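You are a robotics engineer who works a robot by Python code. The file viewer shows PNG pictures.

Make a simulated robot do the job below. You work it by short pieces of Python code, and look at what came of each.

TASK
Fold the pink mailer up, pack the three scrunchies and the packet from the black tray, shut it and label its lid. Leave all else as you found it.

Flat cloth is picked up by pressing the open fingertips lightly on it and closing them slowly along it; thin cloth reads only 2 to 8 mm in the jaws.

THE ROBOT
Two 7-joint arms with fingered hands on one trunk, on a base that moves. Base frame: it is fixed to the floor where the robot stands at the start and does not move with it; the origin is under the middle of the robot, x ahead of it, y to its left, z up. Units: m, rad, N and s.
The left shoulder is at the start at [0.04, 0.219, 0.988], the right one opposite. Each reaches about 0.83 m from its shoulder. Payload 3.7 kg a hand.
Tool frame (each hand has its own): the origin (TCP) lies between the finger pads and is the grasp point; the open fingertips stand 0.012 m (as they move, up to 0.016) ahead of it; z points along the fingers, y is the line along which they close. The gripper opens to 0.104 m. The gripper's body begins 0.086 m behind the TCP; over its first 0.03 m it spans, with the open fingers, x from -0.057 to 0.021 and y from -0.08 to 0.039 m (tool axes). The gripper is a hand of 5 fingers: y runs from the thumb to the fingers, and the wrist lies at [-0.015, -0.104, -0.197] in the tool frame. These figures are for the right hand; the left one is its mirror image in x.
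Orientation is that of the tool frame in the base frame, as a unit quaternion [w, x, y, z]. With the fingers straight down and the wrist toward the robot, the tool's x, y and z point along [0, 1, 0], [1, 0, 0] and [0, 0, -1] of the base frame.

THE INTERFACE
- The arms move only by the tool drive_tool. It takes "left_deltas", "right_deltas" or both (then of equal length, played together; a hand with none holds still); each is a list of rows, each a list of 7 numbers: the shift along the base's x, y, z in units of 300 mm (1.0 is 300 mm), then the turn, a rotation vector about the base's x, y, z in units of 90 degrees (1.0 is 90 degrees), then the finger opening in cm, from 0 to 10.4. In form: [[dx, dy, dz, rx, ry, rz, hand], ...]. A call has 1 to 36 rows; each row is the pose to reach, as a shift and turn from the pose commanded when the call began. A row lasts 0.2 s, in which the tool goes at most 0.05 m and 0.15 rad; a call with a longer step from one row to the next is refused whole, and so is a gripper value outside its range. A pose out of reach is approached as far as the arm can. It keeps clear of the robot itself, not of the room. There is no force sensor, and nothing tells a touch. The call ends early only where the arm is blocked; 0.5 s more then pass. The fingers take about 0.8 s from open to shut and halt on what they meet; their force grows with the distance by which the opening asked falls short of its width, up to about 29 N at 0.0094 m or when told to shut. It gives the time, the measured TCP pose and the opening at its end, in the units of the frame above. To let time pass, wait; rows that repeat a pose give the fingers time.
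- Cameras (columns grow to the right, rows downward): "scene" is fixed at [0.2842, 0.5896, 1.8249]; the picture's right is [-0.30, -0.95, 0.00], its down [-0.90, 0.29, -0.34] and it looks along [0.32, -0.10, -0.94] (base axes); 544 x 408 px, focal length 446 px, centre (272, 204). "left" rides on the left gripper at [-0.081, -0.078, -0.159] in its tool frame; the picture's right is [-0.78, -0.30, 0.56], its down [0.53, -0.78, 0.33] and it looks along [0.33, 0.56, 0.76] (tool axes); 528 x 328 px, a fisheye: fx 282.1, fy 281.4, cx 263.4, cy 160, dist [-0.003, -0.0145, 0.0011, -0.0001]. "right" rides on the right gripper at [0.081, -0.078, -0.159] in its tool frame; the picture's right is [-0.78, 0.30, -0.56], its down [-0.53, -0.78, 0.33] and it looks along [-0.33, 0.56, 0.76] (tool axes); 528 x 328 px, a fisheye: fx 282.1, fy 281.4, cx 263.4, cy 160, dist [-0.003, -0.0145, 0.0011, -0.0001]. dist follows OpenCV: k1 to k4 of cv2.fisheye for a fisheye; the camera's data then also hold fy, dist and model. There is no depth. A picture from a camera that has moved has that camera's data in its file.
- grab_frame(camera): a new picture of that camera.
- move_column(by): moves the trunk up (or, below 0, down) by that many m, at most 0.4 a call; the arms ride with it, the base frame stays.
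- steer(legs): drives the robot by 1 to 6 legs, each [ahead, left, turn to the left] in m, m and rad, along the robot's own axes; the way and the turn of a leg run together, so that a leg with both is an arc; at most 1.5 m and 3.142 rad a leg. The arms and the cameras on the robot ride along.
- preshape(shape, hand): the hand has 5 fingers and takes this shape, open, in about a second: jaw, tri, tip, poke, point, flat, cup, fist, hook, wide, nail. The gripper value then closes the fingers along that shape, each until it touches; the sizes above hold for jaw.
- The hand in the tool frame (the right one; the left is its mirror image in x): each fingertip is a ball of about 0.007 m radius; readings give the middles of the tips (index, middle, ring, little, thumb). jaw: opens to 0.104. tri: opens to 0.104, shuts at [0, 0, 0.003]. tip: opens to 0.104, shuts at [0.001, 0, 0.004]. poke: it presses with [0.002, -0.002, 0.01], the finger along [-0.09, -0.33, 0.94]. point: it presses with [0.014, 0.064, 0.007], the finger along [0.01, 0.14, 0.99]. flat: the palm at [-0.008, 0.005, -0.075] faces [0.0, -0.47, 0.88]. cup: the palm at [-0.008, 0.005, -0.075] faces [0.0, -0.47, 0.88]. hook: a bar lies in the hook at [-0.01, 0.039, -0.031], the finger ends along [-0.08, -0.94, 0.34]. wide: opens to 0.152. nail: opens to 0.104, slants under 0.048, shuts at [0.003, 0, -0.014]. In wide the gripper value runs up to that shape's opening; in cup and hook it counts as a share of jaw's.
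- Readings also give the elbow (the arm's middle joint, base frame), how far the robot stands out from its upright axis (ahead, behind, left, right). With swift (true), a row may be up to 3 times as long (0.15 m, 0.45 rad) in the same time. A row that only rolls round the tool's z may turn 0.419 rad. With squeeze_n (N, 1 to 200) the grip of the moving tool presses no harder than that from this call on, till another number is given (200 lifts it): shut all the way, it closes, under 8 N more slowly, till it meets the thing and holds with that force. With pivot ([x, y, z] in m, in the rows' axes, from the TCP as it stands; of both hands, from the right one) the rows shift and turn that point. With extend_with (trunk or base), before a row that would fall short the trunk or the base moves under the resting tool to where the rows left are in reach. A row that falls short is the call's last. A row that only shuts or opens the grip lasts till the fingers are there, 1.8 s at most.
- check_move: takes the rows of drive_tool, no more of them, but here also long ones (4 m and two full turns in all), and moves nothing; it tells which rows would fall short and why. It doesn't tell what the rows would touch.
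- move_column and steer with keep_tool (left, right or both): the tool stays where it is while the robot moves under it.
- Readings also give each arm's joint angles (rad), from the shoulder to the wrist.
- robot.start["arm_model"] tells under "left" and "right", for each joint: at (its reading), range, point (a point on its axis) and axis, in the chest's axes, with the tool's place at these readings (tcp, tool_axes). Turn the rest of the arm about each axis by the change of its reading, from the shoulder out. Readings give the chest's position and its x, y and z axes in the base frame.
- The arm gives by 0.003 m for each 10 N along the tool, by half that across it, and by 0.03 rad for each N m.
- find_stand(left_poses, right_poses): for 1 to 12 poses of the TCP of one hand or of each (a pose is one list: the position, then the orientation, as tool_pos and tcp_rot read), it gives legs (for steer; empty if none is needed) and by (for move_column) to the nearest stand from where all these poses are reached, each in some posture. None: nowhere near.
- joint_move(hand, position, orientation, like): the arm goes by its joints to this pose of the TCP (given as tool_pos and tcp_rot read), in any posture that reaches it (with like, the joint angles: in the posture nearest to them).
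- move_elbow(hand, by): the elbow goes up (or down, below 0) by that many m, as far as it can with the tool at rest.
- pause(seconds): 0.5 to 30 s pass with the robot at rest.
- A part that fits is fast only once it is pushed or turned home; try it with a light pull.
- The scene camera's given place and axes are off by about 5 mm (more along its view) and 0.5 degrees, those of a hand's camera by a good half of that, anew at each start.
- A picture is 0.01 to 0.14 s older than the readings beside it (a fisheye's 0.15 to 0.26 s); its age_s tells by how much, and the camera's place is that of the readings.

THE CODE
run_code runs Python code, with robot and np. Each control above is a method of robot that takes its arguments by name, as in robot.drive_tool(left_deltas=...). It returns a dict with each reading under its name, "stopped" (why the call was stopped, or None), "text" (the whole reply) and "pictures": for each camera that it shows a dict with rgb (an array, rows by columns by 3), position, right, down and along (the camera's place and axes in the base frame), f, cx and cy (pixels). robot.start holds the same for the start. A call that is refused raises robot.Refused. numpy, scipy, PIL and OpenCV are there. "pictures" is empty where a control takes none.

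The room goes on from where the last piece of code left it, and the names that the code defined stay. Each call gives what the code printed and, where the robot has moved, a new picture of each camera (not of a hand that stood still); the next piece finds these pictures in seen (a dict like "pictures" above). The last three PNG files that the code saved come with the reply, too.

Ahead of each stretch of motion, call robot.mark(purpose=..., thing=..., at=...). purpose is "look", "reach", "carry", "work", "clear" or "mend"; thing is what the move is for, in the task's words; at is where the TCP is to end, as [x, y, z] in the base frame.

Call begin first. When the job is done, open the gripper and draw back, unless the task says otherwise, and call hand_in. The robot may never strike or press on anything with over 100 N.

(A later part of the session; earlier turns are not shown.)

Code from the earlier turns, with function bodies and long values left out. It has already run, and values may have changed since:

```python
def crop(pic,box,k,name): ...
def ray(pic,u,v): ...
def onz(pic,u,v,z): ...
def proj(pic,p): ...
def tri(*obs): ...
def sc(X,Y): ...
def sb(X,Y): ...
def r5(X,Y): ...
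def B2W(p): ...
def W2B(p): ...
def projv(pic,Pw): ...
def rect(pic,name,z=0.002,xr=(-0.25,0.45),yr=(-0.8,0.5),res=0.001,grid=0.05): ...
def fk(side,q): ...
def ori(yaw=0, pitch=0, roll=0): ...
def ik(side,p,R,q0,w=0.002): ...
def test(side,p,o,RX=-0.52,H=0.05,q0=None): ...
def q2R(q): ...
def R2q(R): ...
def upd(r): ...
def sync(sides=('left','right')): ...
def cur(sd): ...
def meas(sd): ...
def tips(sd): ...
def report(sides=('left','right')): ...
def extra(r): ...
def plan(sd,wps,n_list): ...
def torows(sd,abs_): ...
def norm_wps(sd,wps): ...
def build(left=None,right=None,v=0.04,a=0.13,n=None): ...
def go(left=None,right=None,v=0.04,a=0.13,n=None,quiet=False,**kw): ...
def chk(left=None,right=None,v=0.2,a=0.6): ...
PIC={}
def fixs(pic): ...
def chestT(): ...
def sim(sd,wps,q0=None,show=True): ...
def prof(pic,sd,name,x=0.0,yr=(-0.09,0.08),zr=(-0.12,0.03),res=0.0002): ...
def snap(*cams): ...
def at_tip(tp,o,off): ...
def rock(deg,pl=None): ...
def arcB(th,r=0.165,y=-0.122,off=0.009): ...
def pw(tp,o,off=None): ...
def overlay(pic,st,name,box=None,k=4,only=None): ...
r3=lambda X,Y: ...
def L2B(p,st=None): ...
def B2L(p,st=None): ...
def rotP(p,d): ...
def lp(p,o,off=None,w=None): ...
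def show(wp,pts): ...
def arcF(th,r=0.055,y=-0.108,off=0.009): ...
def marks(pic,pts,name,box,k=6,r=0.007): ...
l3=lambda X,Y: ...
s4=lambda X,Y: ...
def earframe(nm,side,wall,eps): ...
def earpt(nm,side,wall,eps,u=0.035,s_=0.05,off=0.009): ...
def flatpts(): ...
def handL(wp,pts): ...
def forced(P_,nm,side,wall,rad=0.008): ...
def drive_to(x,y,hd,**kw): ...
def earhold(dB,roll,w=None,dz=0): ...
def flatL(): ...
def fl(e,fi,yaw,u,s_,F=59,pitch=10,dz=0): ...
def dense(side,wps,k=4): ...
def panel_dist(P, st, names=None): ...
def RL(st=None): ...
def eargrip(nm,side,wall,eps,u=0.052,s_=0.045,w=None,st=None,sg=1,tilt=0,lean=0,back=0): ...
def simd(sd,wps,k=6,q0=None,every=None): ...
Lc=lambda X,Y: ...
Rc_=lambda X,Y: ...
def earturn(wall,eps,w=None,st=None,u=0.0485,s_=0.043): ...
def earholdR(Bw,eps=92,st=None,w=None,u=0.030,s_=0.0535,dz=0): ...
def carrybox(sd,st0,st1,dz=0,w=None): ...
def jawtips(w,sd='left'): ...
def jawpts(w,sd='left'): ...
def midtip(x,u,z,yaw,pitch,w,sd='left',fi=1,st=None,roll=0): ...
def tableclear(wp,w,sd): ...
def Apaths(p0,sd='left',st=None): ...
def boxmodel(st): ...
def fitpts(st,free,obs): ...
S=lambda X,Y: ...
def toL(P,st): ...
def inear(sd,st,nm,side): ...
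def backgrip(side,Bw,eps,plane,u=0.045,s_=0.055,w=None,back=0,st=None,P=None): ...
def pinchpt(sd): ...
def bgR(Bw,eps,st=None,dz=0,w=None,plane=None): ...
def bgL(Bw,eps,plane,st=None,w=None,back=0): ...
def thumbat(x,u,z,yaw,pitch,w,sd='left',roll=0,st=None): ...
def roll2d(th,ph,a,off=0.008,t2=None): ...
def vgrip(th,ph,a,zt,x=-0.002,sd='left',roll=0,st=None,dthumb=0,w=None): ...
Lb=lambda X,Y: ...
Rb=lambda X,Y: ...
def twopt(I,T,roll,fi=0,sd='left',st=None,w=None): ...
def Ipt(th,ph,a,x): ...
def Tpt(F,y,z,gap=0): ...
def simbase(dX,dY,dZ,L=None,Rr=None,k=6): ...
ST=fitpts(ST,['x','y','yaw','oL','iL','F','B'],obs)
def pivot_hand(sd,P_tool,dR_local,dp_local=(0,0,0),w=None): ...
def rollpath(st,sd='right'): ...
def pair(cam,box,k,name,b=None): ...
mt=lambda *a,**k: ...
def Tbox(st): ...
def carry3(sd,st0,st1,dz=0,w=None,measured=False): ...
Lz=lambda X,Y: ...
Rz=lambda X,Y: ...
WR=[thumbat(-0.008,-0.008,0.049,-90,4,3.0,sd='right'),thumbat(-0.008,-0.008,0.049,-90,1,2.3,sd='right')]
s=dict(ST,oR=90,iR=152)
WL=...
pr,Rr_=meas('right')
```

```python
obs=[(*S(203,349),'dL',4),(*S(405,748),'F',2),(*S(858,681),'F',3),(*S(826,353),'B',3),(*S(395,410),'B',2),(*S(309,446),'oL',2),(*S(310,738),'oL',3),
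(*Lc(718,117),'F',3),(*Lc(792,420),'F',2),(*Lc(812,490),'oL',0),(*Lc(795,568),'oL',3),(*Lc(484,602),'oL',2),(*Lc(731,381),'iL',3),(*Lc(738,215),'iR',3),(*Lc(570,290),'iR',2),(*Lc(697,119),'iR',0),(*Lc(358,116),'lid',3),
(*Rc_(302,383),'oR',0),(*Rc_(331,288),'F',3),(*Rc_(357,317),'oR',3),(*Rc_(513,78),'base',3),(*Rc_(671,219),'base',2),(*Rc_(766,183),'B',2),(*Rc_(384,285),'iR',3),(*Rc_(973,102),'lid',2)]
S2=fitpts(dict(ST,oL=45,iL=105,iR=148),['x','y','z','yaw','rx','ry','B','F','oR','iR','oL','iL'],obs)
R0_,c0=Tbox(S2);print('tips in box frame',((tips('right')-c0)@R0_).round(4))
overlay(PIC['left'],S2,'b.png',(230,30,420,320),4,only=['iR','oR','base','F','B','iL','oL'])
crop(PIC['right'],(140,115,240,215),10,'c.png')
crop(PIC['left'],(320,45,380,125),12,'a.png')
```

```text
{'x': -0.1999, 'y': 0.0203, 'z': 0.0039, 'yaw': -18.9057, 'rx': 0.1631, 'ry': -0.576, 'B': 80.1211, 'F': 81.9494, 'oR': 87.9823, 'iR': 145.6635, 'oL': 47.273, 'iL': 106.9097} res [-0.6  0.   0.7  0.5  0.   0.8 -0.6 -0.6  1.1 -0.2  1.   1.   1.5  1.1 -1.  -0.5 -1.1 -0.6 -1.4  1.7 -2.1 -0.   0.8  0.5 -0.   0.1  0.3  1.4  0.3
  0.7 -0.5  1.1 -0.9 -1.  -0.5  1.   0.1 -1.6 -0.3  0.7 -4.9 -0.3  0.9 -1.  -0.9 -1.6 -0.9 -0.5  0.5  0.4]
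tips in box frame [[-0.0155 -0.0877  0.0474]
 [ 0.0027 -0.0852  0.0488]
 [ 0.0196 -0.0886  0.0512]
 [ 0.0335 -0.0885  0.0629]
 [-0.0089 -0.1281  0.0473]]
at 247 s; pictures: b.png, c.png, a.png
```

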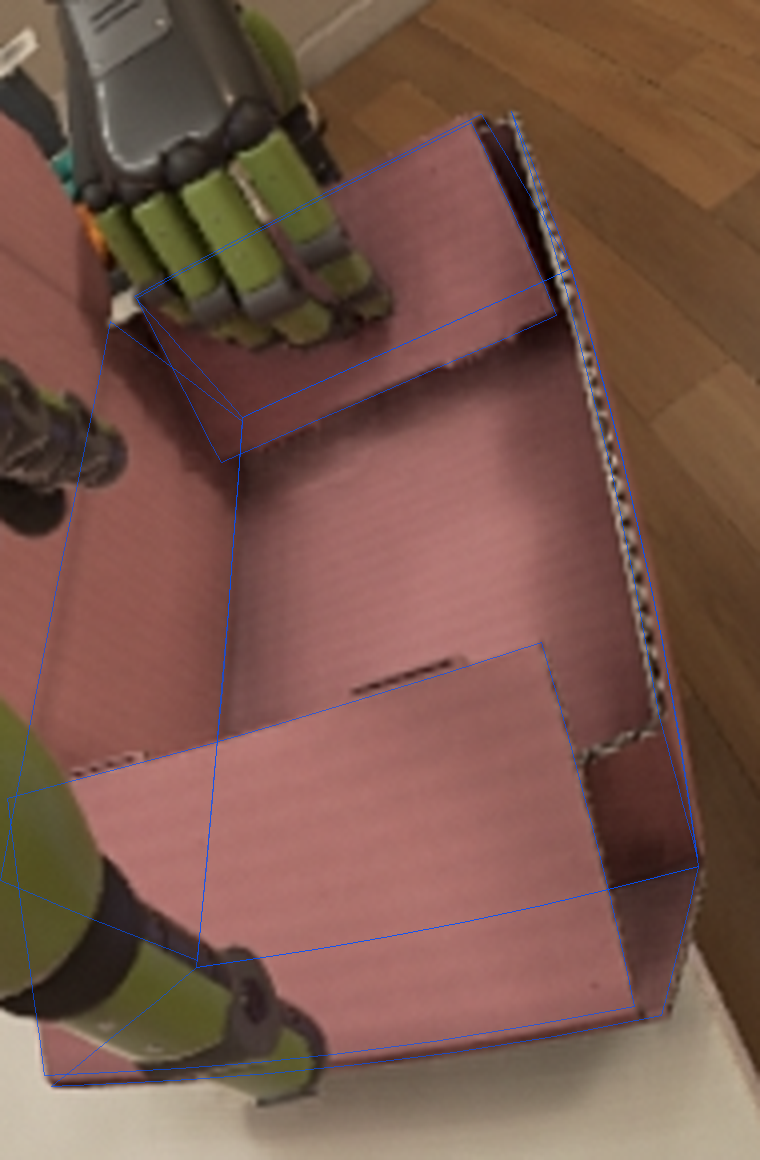

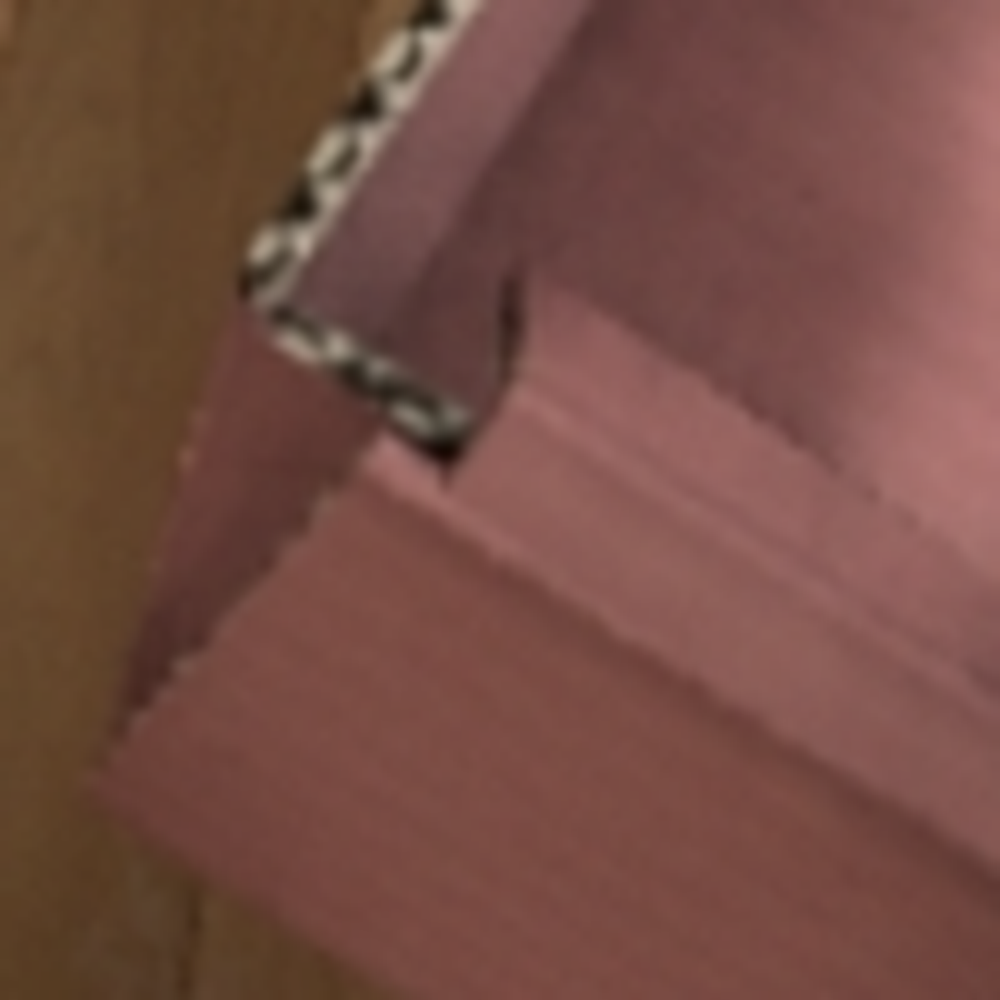

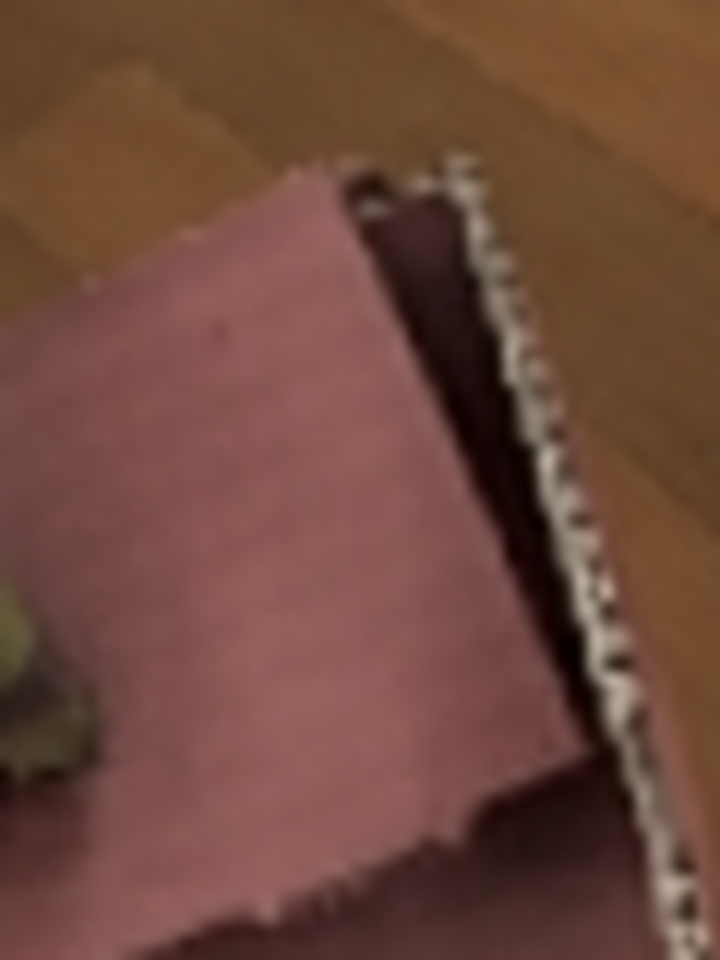

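```python
S0=dict(S2);ST.update(S2,z=0,rx=0,ry=0)
S1=dict(ST,x=-0.122,y=0.012,yaw=0)
WR=[]
for t in (0.33,0.66,1):
    s=dict(S0,x=S0['x']+(S1['x']-S0['x'])*t,y=S0['y']+(S1['y']-S0['y'])*t,yaw=S0['yaw']*(1-t),rx=S0['rx']*(1-t),ry=S0['ry']*(1-t))
    WR.append(carry3('right',S0,s))
WR.append(carry3('right',S0,S1,dz=-0.002))
def tipat(p,o,w,sd='left',fi=1,st=None):
    R=ori(*o) if np.ndim(o)==1 else o
    return (L2B(np.array(p)-R@jawtips(w,sd)[fi],st),RL(st)@R,w)
WL=[(np.array([-0.215,0.125,0.155]),ori(-68,26,0),8),(np.array([-0.255,0.08,0.145]),ori(-42,35,0),5),tipat((-0.135,0.015,0.10),(-18,43,0),2.5,st=S1),tipat((-0.115,0.0,0.056),(-8,45,0),2,st=S1)]
simd('right',WR);simd('left',WL)
for i,(a,b) in enumerate(zip(WL,WR)):
    t=min(1,(i+1)/3);s=dict(ST,x=S0['x']+(S1['x']-S0['x'])*t,y=S0['y']+(S1['y']-S0['y'])*t,yaw=S0['yaw']*(1-t))
    P,Rd=jawpts(a[2],'left');Q=a[0]+P@a[1].T;P2,Rd2=jawpts(2.6,'right');Q2=b[0]+P2@b[1].T
    print(panel_dist(B2L(Q),s,['F','iL','eFL','dL']),(np.linalg.norm(Q[:,None]-Q2[None],axis=2)-Rd[:,None]-Rd2[None]).min().round(3),tableclear(a,a[2],'left')[0])
```

```text
right [-0.208 -0.088  0.055] [ 0.96  0.65 -0.96  1.61  1.48 -1.22 -0.64] e 0.0 elb [-0.44 -0.38  0.2 ] wr [-0.22 -0.2   0.25]
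right [-0.17  -0.093  0.055] [ 1.03  0.55 -0.96  1.35  1.57 -1.31 -0.89] e 0.0 elb [-0.41 -0.35  0.21] wr [-0.16 -0.2   0.25]
right [-0.131 -0.098  0.055] [ 1.13  0.41 -0.96  1.01  1.62 -1.41 -1.16] e 0.0 elb [-0.38 -0.32  0.23] wr [-0.11 -0.21  0.25]
right [-0.131 -0.098  0.049] [ 1.13  0.41 -0.97  1.01  1.62 -1.4  -1.17] e 0.0 elb [-0.39 -0.31  0.22] wr [-0.11 -0.21  0.24]
left [-0.215  0.125  0.155] [ 0.59  0.59 -0.31  1.86  1.46 -1.24 -0.58] e 0.0 elb [-0.49  0.41  0.13] wr [-0.27  0.3   0.29]
left [-0.255  0.08   0.145] [ 0.21  0.4  -0.28  2.32  0.69 -1.06 -0.06] e 0.0 elb [-0.58  0.36  0.06] wr [-0.39  0.22  0.25]
left [-0.277  0.022  0.09 ] [-0.26 -0.12 -0.48  2.28 -0.27 -0.68  0.01] e 0.0 elb [-0.72  0.19  0.04] wr [-0.47  0.1   0.16]
left [-0.253  0.003  0.047] [-0.35 -0.35 -0.44  2.03 -0.68 -0.38  0.21] e 0.0 elb [-0.74  0.12  0.06] wr [-0.46  0.05  0.11]
{'F': (0.059, 28), 'eFL': (0.06, 28), 'dL': (0.118, 21), 'iL': (0.048, 28)} 0.125 0.125
{'F': (0.068, 28), 'eFL': (0.085, 28), 'dL': (0.181, 21), 'iL': (0.079, 28)} 0.119 0.128
{'F': (0.053, 14), 'eFL': (0.094, 21), 'dL': (0.236, 14), 'iL': (0.088, 21)} 0.122 0.094
{'F': (0.03, 14), 'eFL': (0.091, 21), 'dL': (0.224, 21), 'iL': (0.09, 23)} 0.098 0.048
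at 247 s; pictures: none, as the robot has not moved
```

```python
WL=[(np.array([-0.215,0.125,0.155]),ori(-68,26,0),8),(np.array([-0.25,0.08,0.145]),ori(-48,32,0),5),tipat((-0.135,0.015,0.10),(-38,36,0),2.5,st=S1),tipat((-0.122,-0.005,0.052),(-35,38,0),2,st=S1)]
simd('left',WL)
P,Rd=jawpts(2,'left');Q=B2L(WL[-1][0]+P@WL[-1][1].T,S1);i=np.argsort(-(Q[:,0]+Rd))[:6];print(i,np.c_[Q[i],Q[i,0]+Rd[i]].round(4))
robot.mark(purpose='carry',thing='pink mailer',at=list(map(float,B2W(WR[-1][0]))))
go(left=WL,right=WR,v=[0.02,0.02,0.02,0.02],a=0.1)
ST.update(x=S1['x'],y=S1['y'],yaw=0)
snap('scene','left','right')
overlay(PIC['scene'],ST,'a.png',(20,190,320,408),4)
overlay(PIC['left'],ST,'b.png',None,2)
overlay(PIC['right'],ST,'c.png',None,2)
```

```text
left [-0.215  0.125  0.155] [ 0.59  0.59 -0.31  1.86  1.46 -1.24 -0.58] e 0.0 elb [-0.49  0.41  0.13] wr [-0.27  0.3   0.29]
left [-0.25   0.08   0.145] [ 0.31  0.47 -0.3   2.24  0.86 -1.08 -0.11] e 0.0 elb [-0.55  0.38  0.08] wr [-0.37  0.23  0.26]
left [-0.278  0.029  0.092] [ 0.02  0.24 -0.43  2.3   0.34 -0.92 -0.05] e 0.0 elb [-0.63  0.3   0.03] wr [-0.43  0.16  0.19]
left [-0.263  0.007  0.045] [-0.05  0.15 -0.48  2.14  0.22 -0.7  -0.09] e 0.0 elb [-0.66  0.28  0.03] wr [-0.42  0.14  0.14]
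[22 21 24 23 17 18] [[-0.1123  0.027   0.077  -0.1043]
 [-0.1114  0.026   0.0669 -0.1044]
 [-0.1141  0.0291  0.0973 -0.1051]
 [-0.1132  0.028   0.0872 -0.1052]
 [-0.1147  0.0103  0.0935 -0.1057]
 [-0.115   0.0105  0.1061 -0.106 ]]
>> left joints allow a turn about the tool's z of: [5.236, -0.349]
>> right joints allow a turn about the tool's z of: [3.665, -0.524]
t 251.2 stopped None
left p [-0.2618  0.0065  0.0449] err [ 0.0015 -0.0006  0.0002] rot err [-0.1 -0.1  0. ] w 0.0204 q [-0.01  0.21 -0.53  2.13  0.17 -0.69  0.02] elbow [-0.64  0.3   0.03]
right p [-0.1309 -0.0963  0.054 ] err [0.0003 0.0014 0.0049] rot err [ 0.6 -0.4  0.3] w 0.0247 q [ 1.13  0.41 -0.95  0.99  1.62 -1.42 -1.18] elbow [-0.39 -0.31  0.23]
at 251 s; pictures: scene, right, left, a.png, b.png, c.png
```

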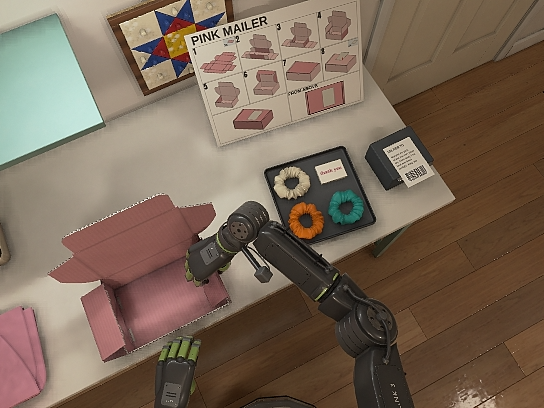

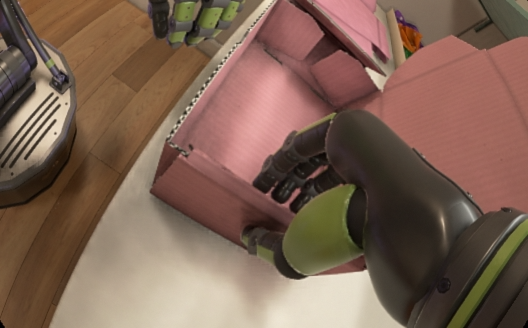

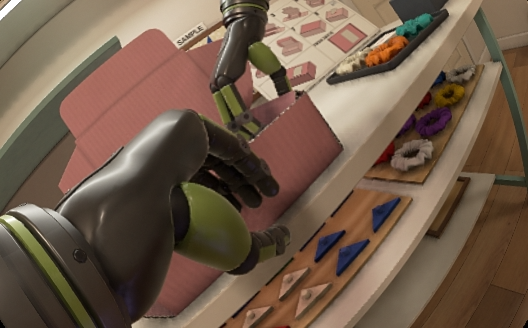

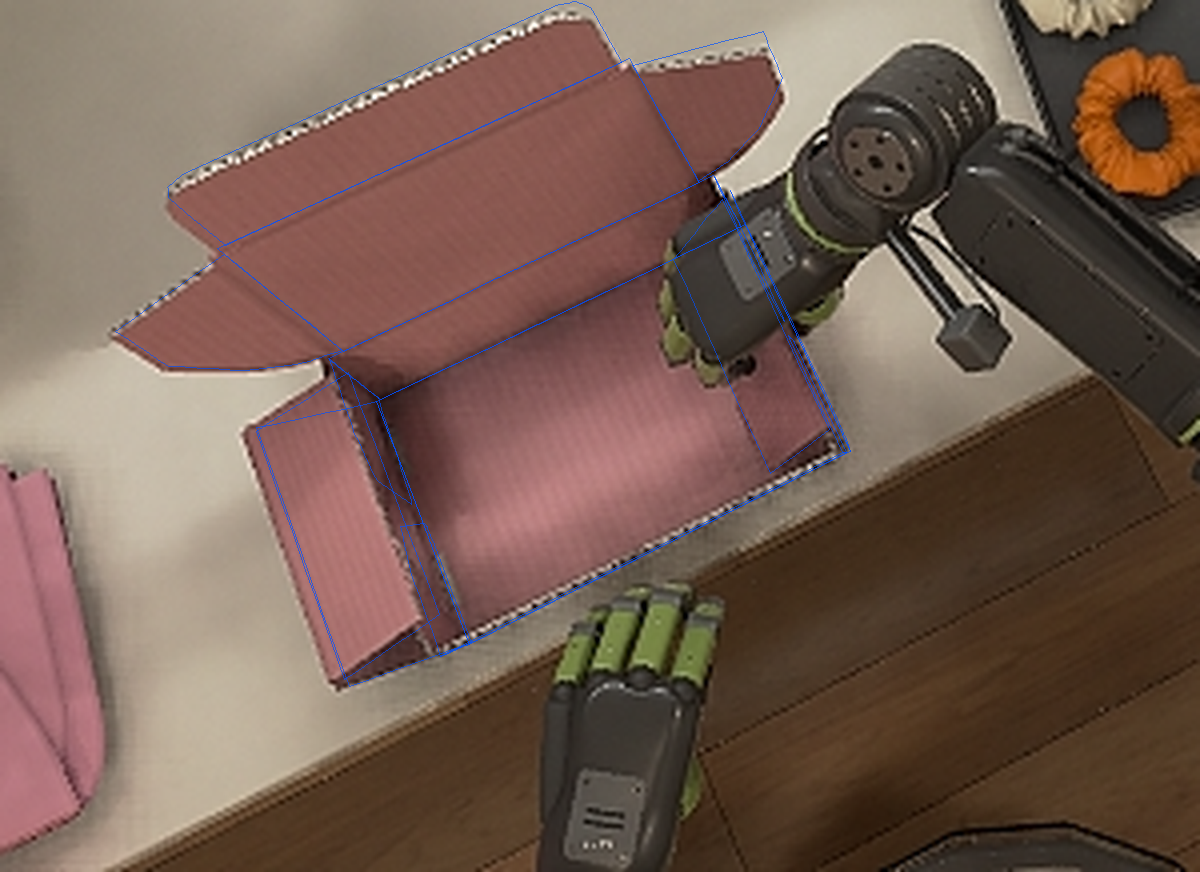

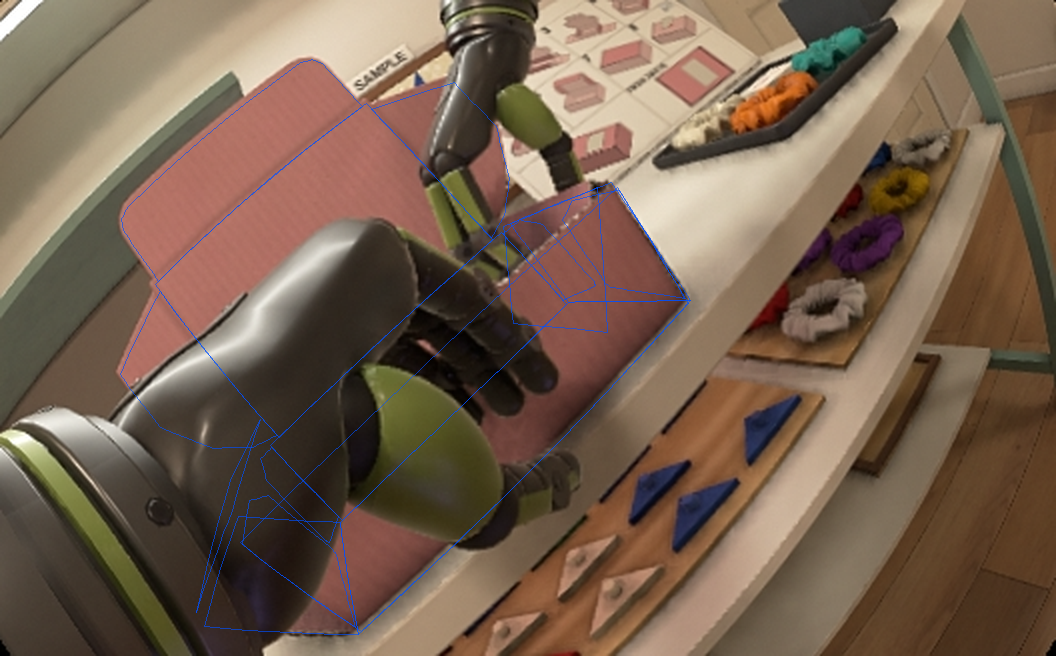

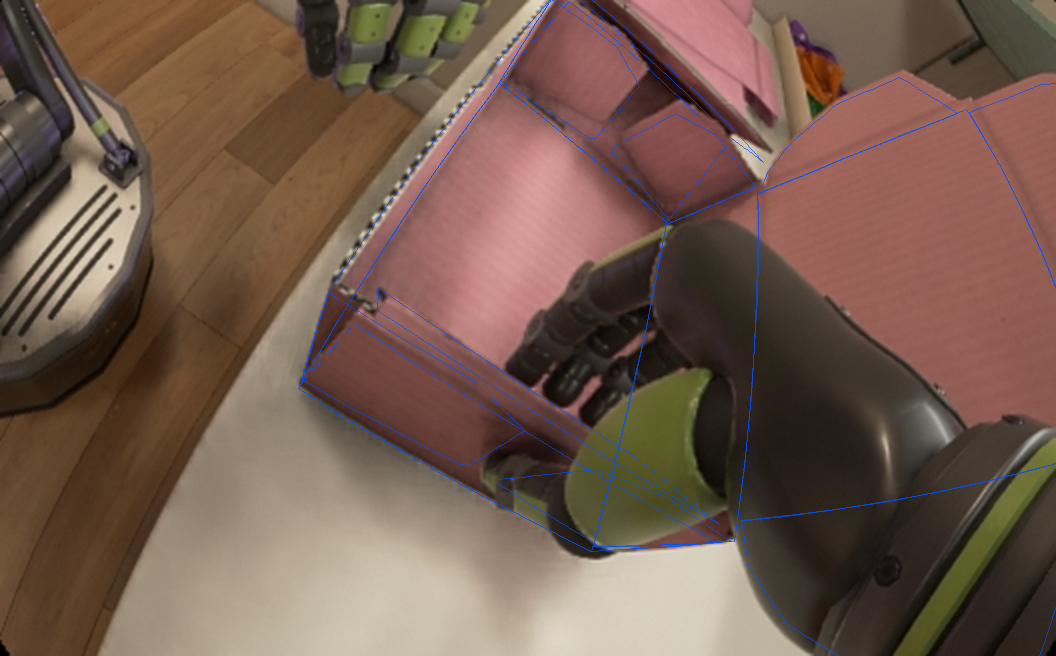

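```python
before={k:dict(v) for k,v in PIC.items()}
pl,Rl,_=cur('left');pr,Rr_,_=cur('right')
WL=[(pl+[0.009,0,-0.006],Rl,2),(pl+[0.0255,0,-0.008],Rl,2)]
WR=[(pr+[0,0.0035,0.003],Rr_,3.1)]
robot.mark(purpose='mend',thing='front wall of the pink mailer',at=list(map(float,B2W(WL[-1][0]))))
go(left=WL,right=WR,v=0.005,n=[3,4])
snap('scene','left','right')
pair('right',(140,90,260,210),6,'a.png')
pair('scene',(110,270,245,370),5,'b.png')
```

```text
>> left joints allow a turn about the tool's z of: [5.236, -0.349]
>> right joints allow a turn about the tool's z of: [3.665, -0.524]
t 253.2 stopped None
left p [-0.2388  0.0079  0.0356] err [-0.001   0.0008 -0.0011] rot err [-0.1 -0.1  0.1] w 0.0204 q [ 0.05  0.21 -0.53  2.04  0.21 -0.66  0.02] elbow [-0.63  0.3   0.03]
right p [-0.1302 -0.0933  0.0504] err [ 0.001   0.001  -0.0017] rot err [ 0.1 -0.1 -0.1] w 0.0307 q [ 1.13  0.4  -0.95  1.    1.61 -1.41 -1.17] elbow [-0.39 -0.31  0.22]
at 253 s; pictures: scene, right, left, a.png, b.png
```

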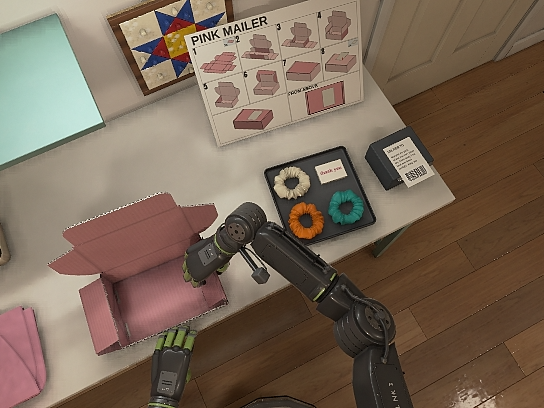

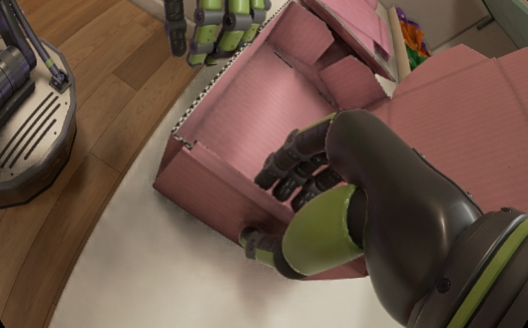

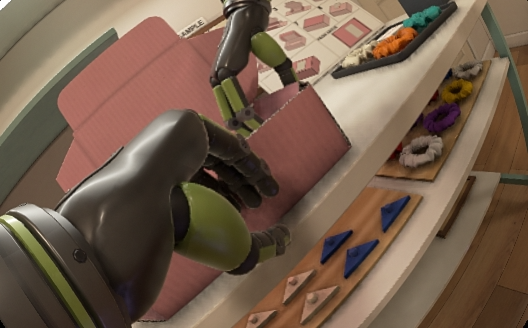

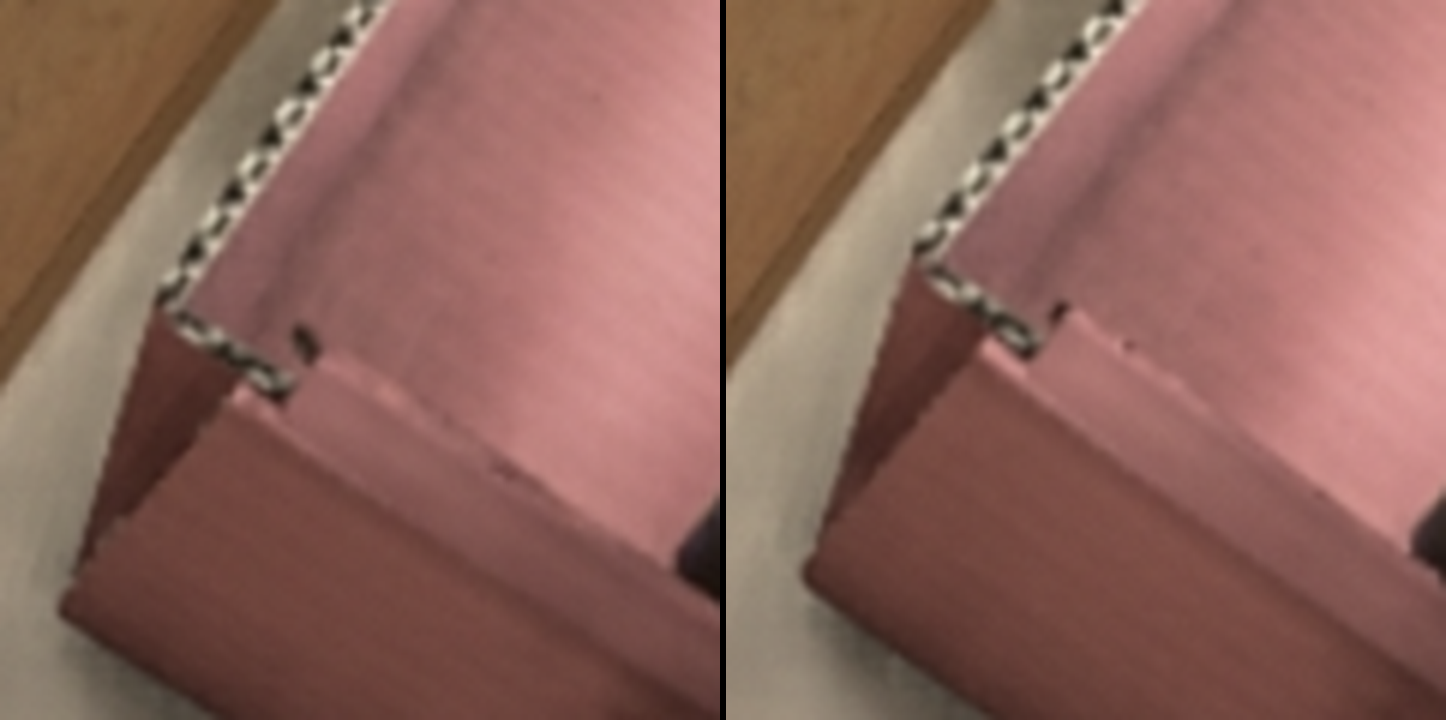

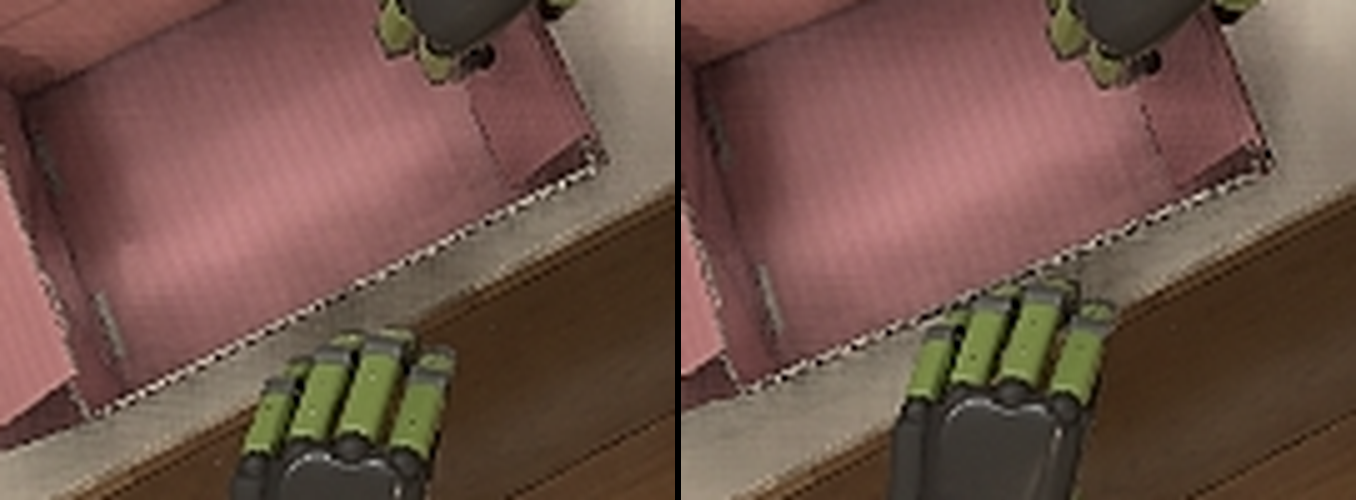

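```python
crop(PIC['scene'],(20,170,320,388),4,'a.png')
crop(PIC['left'],(0,0,528,328),2,'b.png')
crop(PIC['right'],(0,0,528,328),2,'c.png')
S=lambda X,Y:(PIC['scene'],20+X/4,170+Y/4)
```

```text
at 253 s; pictures: a.png, b.png, c.png
```

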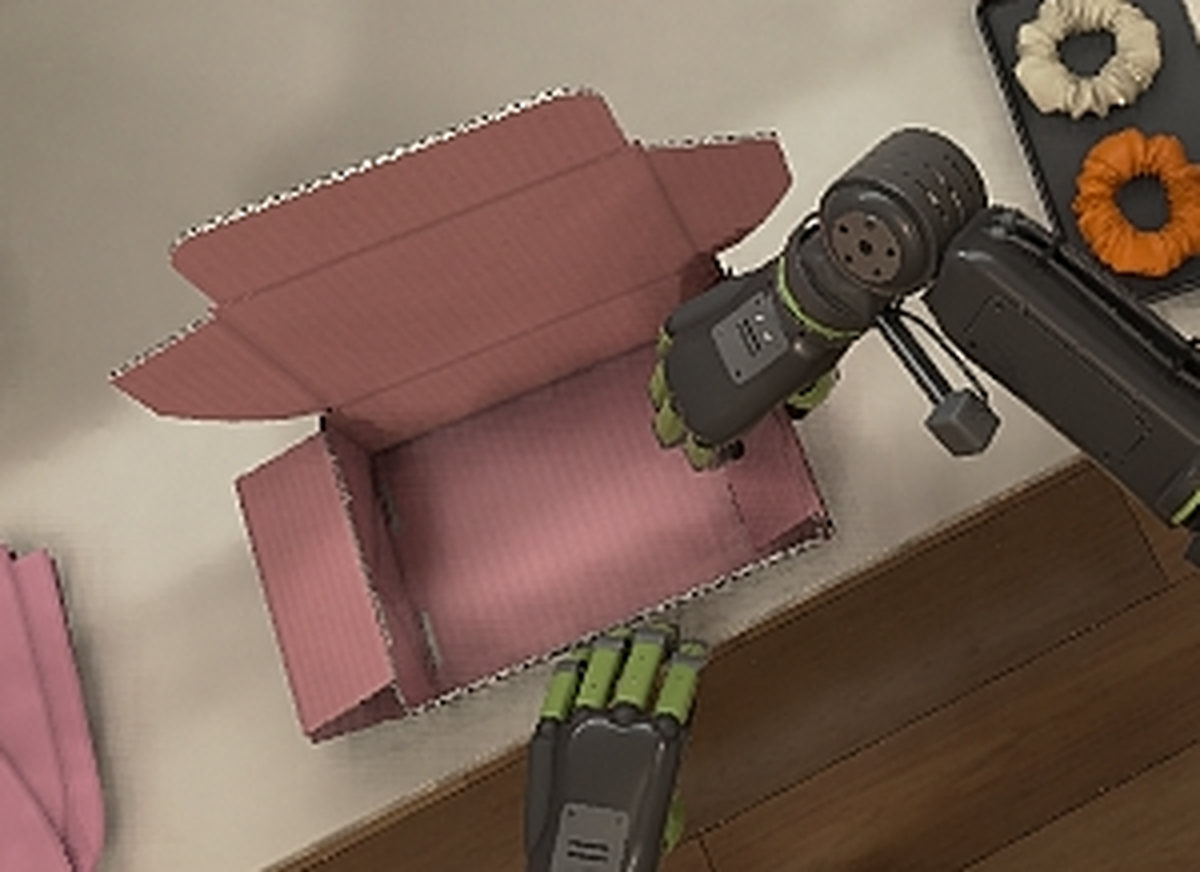

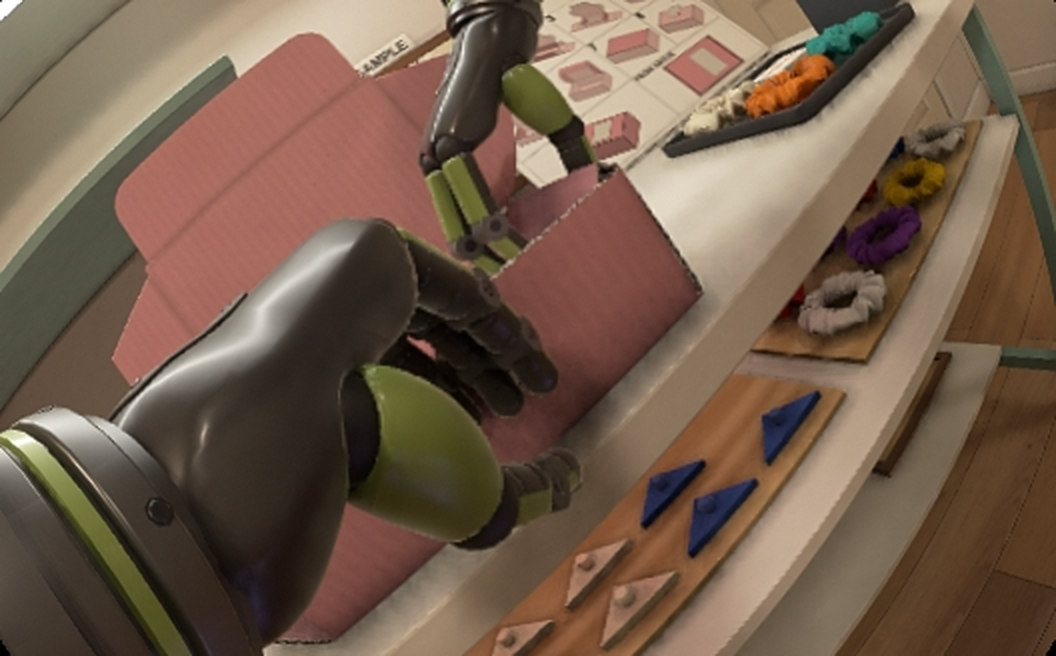

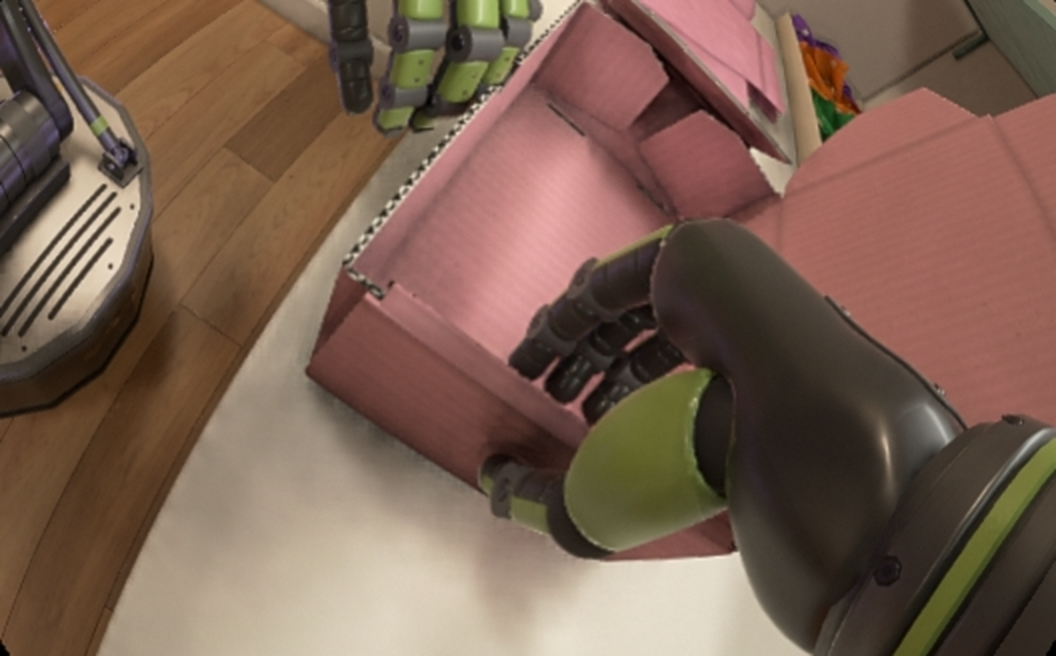

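```python
obs=[(*S(110,379),'dL',4),(*S(408,714),'F',2),(*S(829,535),'F',3),(*S(717,255),'B',3),(*S(325,410),'B',2),(*S(237,484),'oL',2),(*S(313,742),'oL',3),(*S(373,454),'base',2),(*S(755,556),'iR',3),
(*Lc(622,168),'F',3),(*Lc(701,291),'oR',0),(*Lc(333,640),'oL',0),(*Lc(148,264),'lid',2),(*Lc(362,77),'lid',3),
(*Rc_(307,371),'oR',0),(*Rc_(344,265),'F',3),(*Rc_(369,293),'oR',3),(*Rc_(531,85),'base',3),(*Rc_(781,197),'B',2),(*Rc_(735,551),'oR',1),(*Rc_(990,116),'lid',2)]
S2=fitpts(dict(ST,yaw=-4,z=0.002),['x','y','z','yaw','B','F','iR','oL'],obs);ST.update(S2);ST['z']=0
print(B2L(tips('right')).round(4),B2L(tips('left')).round(4))
WR=[vgrip(88,116,.041,.05,sd='right',x=-0.010)]
def front_push(y,gap,z=0.045,yaw=-45,pitch=38):
    w=tipat((-0.1,y,z),(yaw,pitch,0),2);P,Rd=jawpts(2,'left');Q=handL(w,P);m=Q[:,2]<0.085
    dx=-0.0773-gap-(Q[m,0]+Rd[m]).max();return (w[0]+RL()@np.array([dx,0,0]),w[1],2)
WL=[front_push(-0.04,0.02,yaw=-38),front_push(-0.115,0.018),front_push(-0.115,0.0)]
simd('left',WL);simd('right',WR)
P,Rd=jawpts(2,'left');Q=WL[-1][0]+P@WL[-1][1].T;P2,Rd2=jawpts(4.2,'right');Q2=WR[0][0]+P2@WR[0][1].T
print(B2L(Q[[0,7,14,21,28]]).round(3),(np.linalg.norm(Q[:,None]-Q2[None],axis=2)-Rd[:,None]-Rd2[None]).min().round(3),tableclear(WL[-1],2,'left'))
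print(chk(left=WL) if 1 else '')
```

```text
{'x': -0.1139, 'y': 0.0154, 'z': 0.0039, 'yaw': -3.7237, 'B': 81.4908, 'F': 81.8221, 'iR': 145.909, 'oL': 38.8792} res [  0.    0.3   0.9   0.6  -0.8   1.   -0.1  -0.1  -0.8   0.9   0.6  -0.4  -0.2   0.9  -1.1   0.4  -0.1  -0.5  -1.8  -0.3  -0.5   0.7  -0.1  -1.8
  -0.4   0.7   2.7  -1.    0.6  -0.4   0.7  -1.4   0.1   2.   -2.1  -0.8  -0.2  -1.  -68.    2.7  -0.1   1. ]
[[-0.0157 -0.086   0.0471]
 [-0.0006 -0.0856  0.0472]
 [ 0.0159 -0.0864  0.0515]
 [ 0.0325 -0.0853  0.0629]
 [-0.0075 -0.1299  0.0477]] [[-0.1137 -0.0287  0.0432]
 [-0.1052 -0.0142  0.0431]
 [-0.0986  0.0024  0.0452]
 [-0.095   0.0171  0.0579]
 [-0.1351 -0.0095  0.0224]]
(88, 116, 0.041) finger [0.0435 0.0707] thumb [-0.0098  0.05  ] w 4.21 pitch 21.3
left [-0.252 -0.015  0.038] [ 0.11  0.28 -0.6   2.04  0.33 -0.64 -0.02] e 0.0 elb [-0.61  0.31  0.04] wr [-0.39  0.13  0.13]
left [-0.258 -0.087  0.038] [ 0.21  0.16 -0.72  1.92  0.35 -0.64 -0.06] e 0.0 elb [-0.58  0.27  0.04] wr [-0.38  0.08  0.13]
left [-0.24  -0.088  0.038] [ 0.26  0.16 -0.72  1.86  0.39 -0.63 -0.07] e 0.0 elb [-0.56  0.27  0.04] wr [-0.36  0.07  0.13]
right [-0.131 -0.087  0.062] [ 0.99  0.45 -0.78  1.03  1.8  -1.32 -1.26] e 0.0 elb [-0.41 -0.33  0.19] wr [-0.13 -0.25  0.21]
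[[-0.113 -0.127  0.045]
 [-0.1   -0.115  0.045]
 [-0.09  -0.102  0.049]
 [-0.085 -0.086  0.06 ]
 [-0.128 -0.103  0.025]] 0.054 (np.float64(0.031), 28, np.float64(0.26), 37)
every row is in reach
left fingertips at the last pose, as now bent (base frame): [[0.406, 0.641, 0.804], [0.417, 0.654, 0.804], [0.426, 0.669, 0.807], [0.432, 0.683, 0.819], [0.389, 0.663, 0.783]]
None
at 253 s; pictures: scene
```

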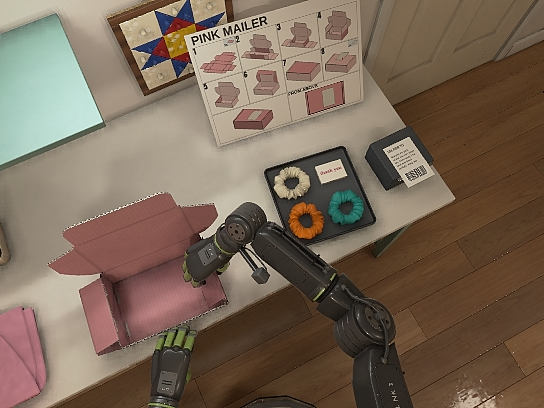

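```python
before={k:dict(v) for k,v in PIC.items()}
robot.mark(purpose='mend',thing='front wall of the pink mailer',at=list(map(float,B2W(WL[-1][0]))))
pr,Rr_,_=cur('right')
go(left=WL,right=[vgrip(88,131,.041,.05,sd='right',x=-0.009),WR[0]],v=[0.02,0.025,0.005],n=[3,None,None])
snap('scene','left','right')
overlay(PIC['scene'],dict(ST,iR=116,z=0.003),'a.png',(20,170,320,388),4)
overlay(PIC['right'],dict(ST,iR=116,z=0.003),'c.png',(100,0,400,300),3,only=['F','base','oR','iR','B'])
print(B2L(tips('right')).round(4),B2L(tips('left')).round(4))
```

```text
(88, 131, 0.041) finger [0.0401 0.0598] thumb [-0.0098  0.05  ] w 3.58 pitch 11.1
>> left joints allow a turn about the tool's z of: [5.236, -0.349]
>> right joints allow a turn about the tool's z of: [3.84, -0.698]
t 255.7 stopped None
left p [-0.2402 -0.0879  0.0379] err [0.0001 0.0003 0.0002] rot err [ 0.3 -0.1  0.4] w 0.0208 q [ 0.26  0.15 -0.72  1.86  0.36 -0.64 -0.06] elbow [-0.56  0.27  0.04]
right p [-0.1298 -0.0866  0.0613] err [ 0.0007  0.     -0.0011] rot err [-0.  -0.3  0.2] w 0.0401 q [ 1.    0.46 -0.8   1.02  1.83 -1.31 -1.28] elbow [-0.41 -0.33  0.2 ]
[[-0.0142 -0.0752  0.0672]
 [ 0.0015 -0.0745  0.0677]
 [ 0.0179 -0.079   0.0697]
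 [ 0.0329 -0.0816  0.0818]
 [-0.0087 -0.1238  0.0499]] [[-0.1123 -0.1265  0.0454]
 [-0.1006 -0.1144  0.0453]
 [-0.0896 -0.1018  0.0479]
 [-0.0841 -0.0865  0.0589]
 [-0.1286 -0.1027  0.0248]]
at 256 s; pictures: scene, right, left, a.png, c.png
```

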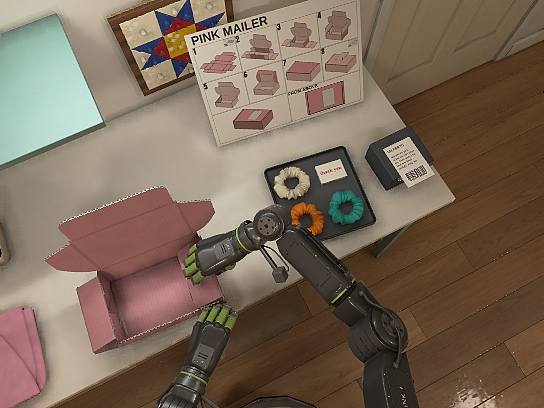

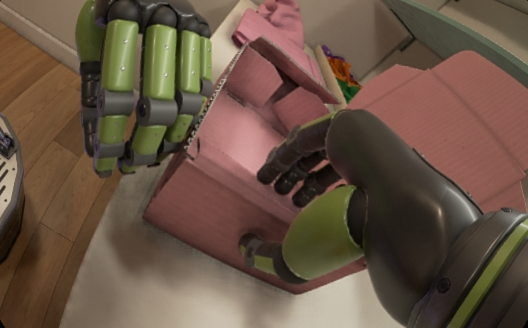

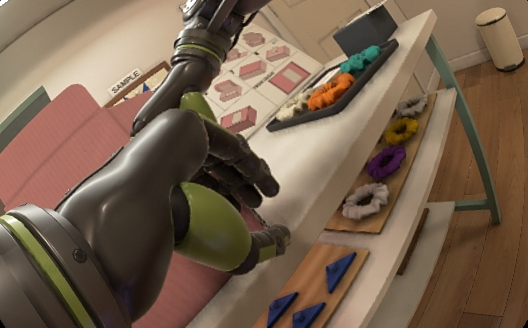

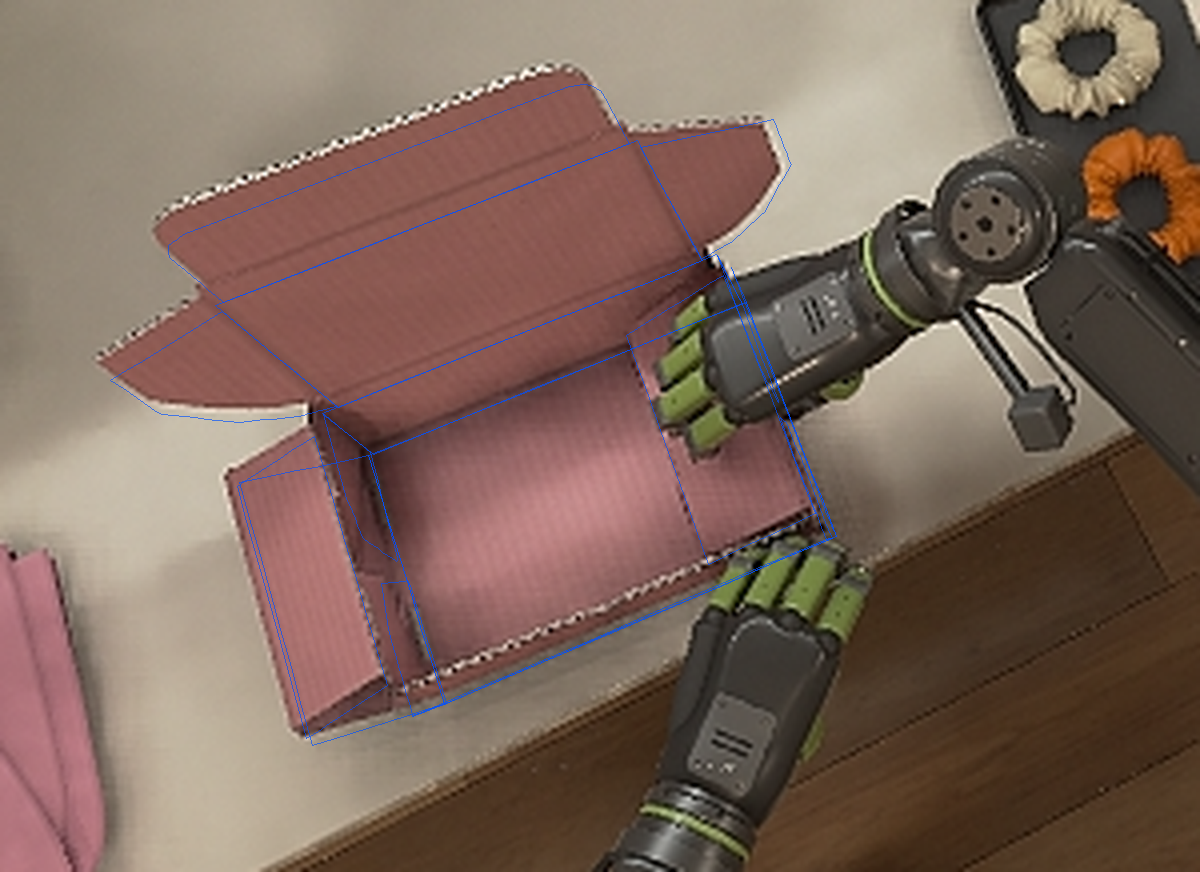

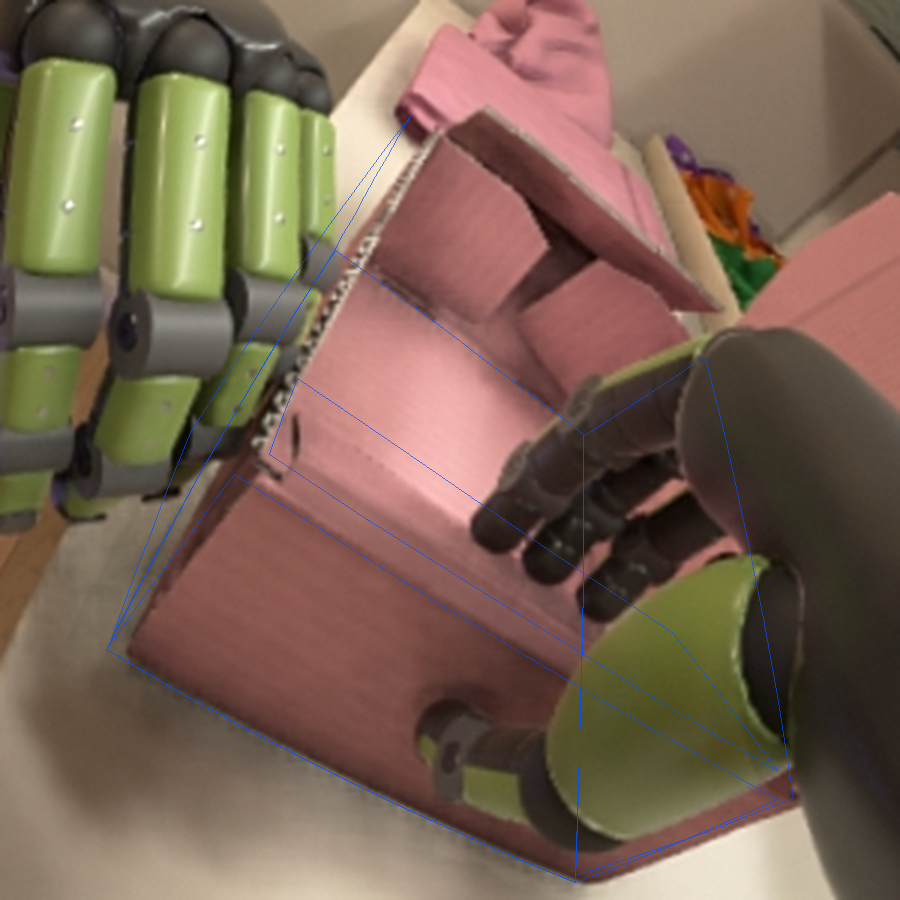

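```python
before={k:dict(v) for k,v in PIC.items()}
pl,Rl,_=cur('left')
WL=[(pl+RL()@np.array([-0.009,0,0]),Rl,2),(pl+RL()@np.array([-0.024,0.004,0.012]),Rl,2.5)]
robot.mark(purpose='clear',thing='front wall of the pink mailer',at=list(map(float,B2W(WL[-1][0]))))
go(left=WL,v=[0.003,0.01])
snap('scene','left','right')
pair('right',(130,90,260,230),5,'a.png')
overlay(PIC['scene'],dict(ST,iR=116,z=0.003),'b.png',(20,170,320,388),4)
crop(PIC['right'],(0,0,528,328),2,'c.png')
```

```text
>> left joints allow a turn about the tool's z of: [5.236, -0.349]
t 258.0 stopped None
left p [-0.2636 -0.0816  0.0508] err [0.0004 0.001  0.0011] rot err [0.3 0.  0.4] w 0.0252 q [ 0.2   0.16 -0.72  1.97  0.32 -0.7  -0.04] elbow [-0.58  0.28  0.04]
at 258 s; pictures: scene, left, a.png, b.png, c.png
```

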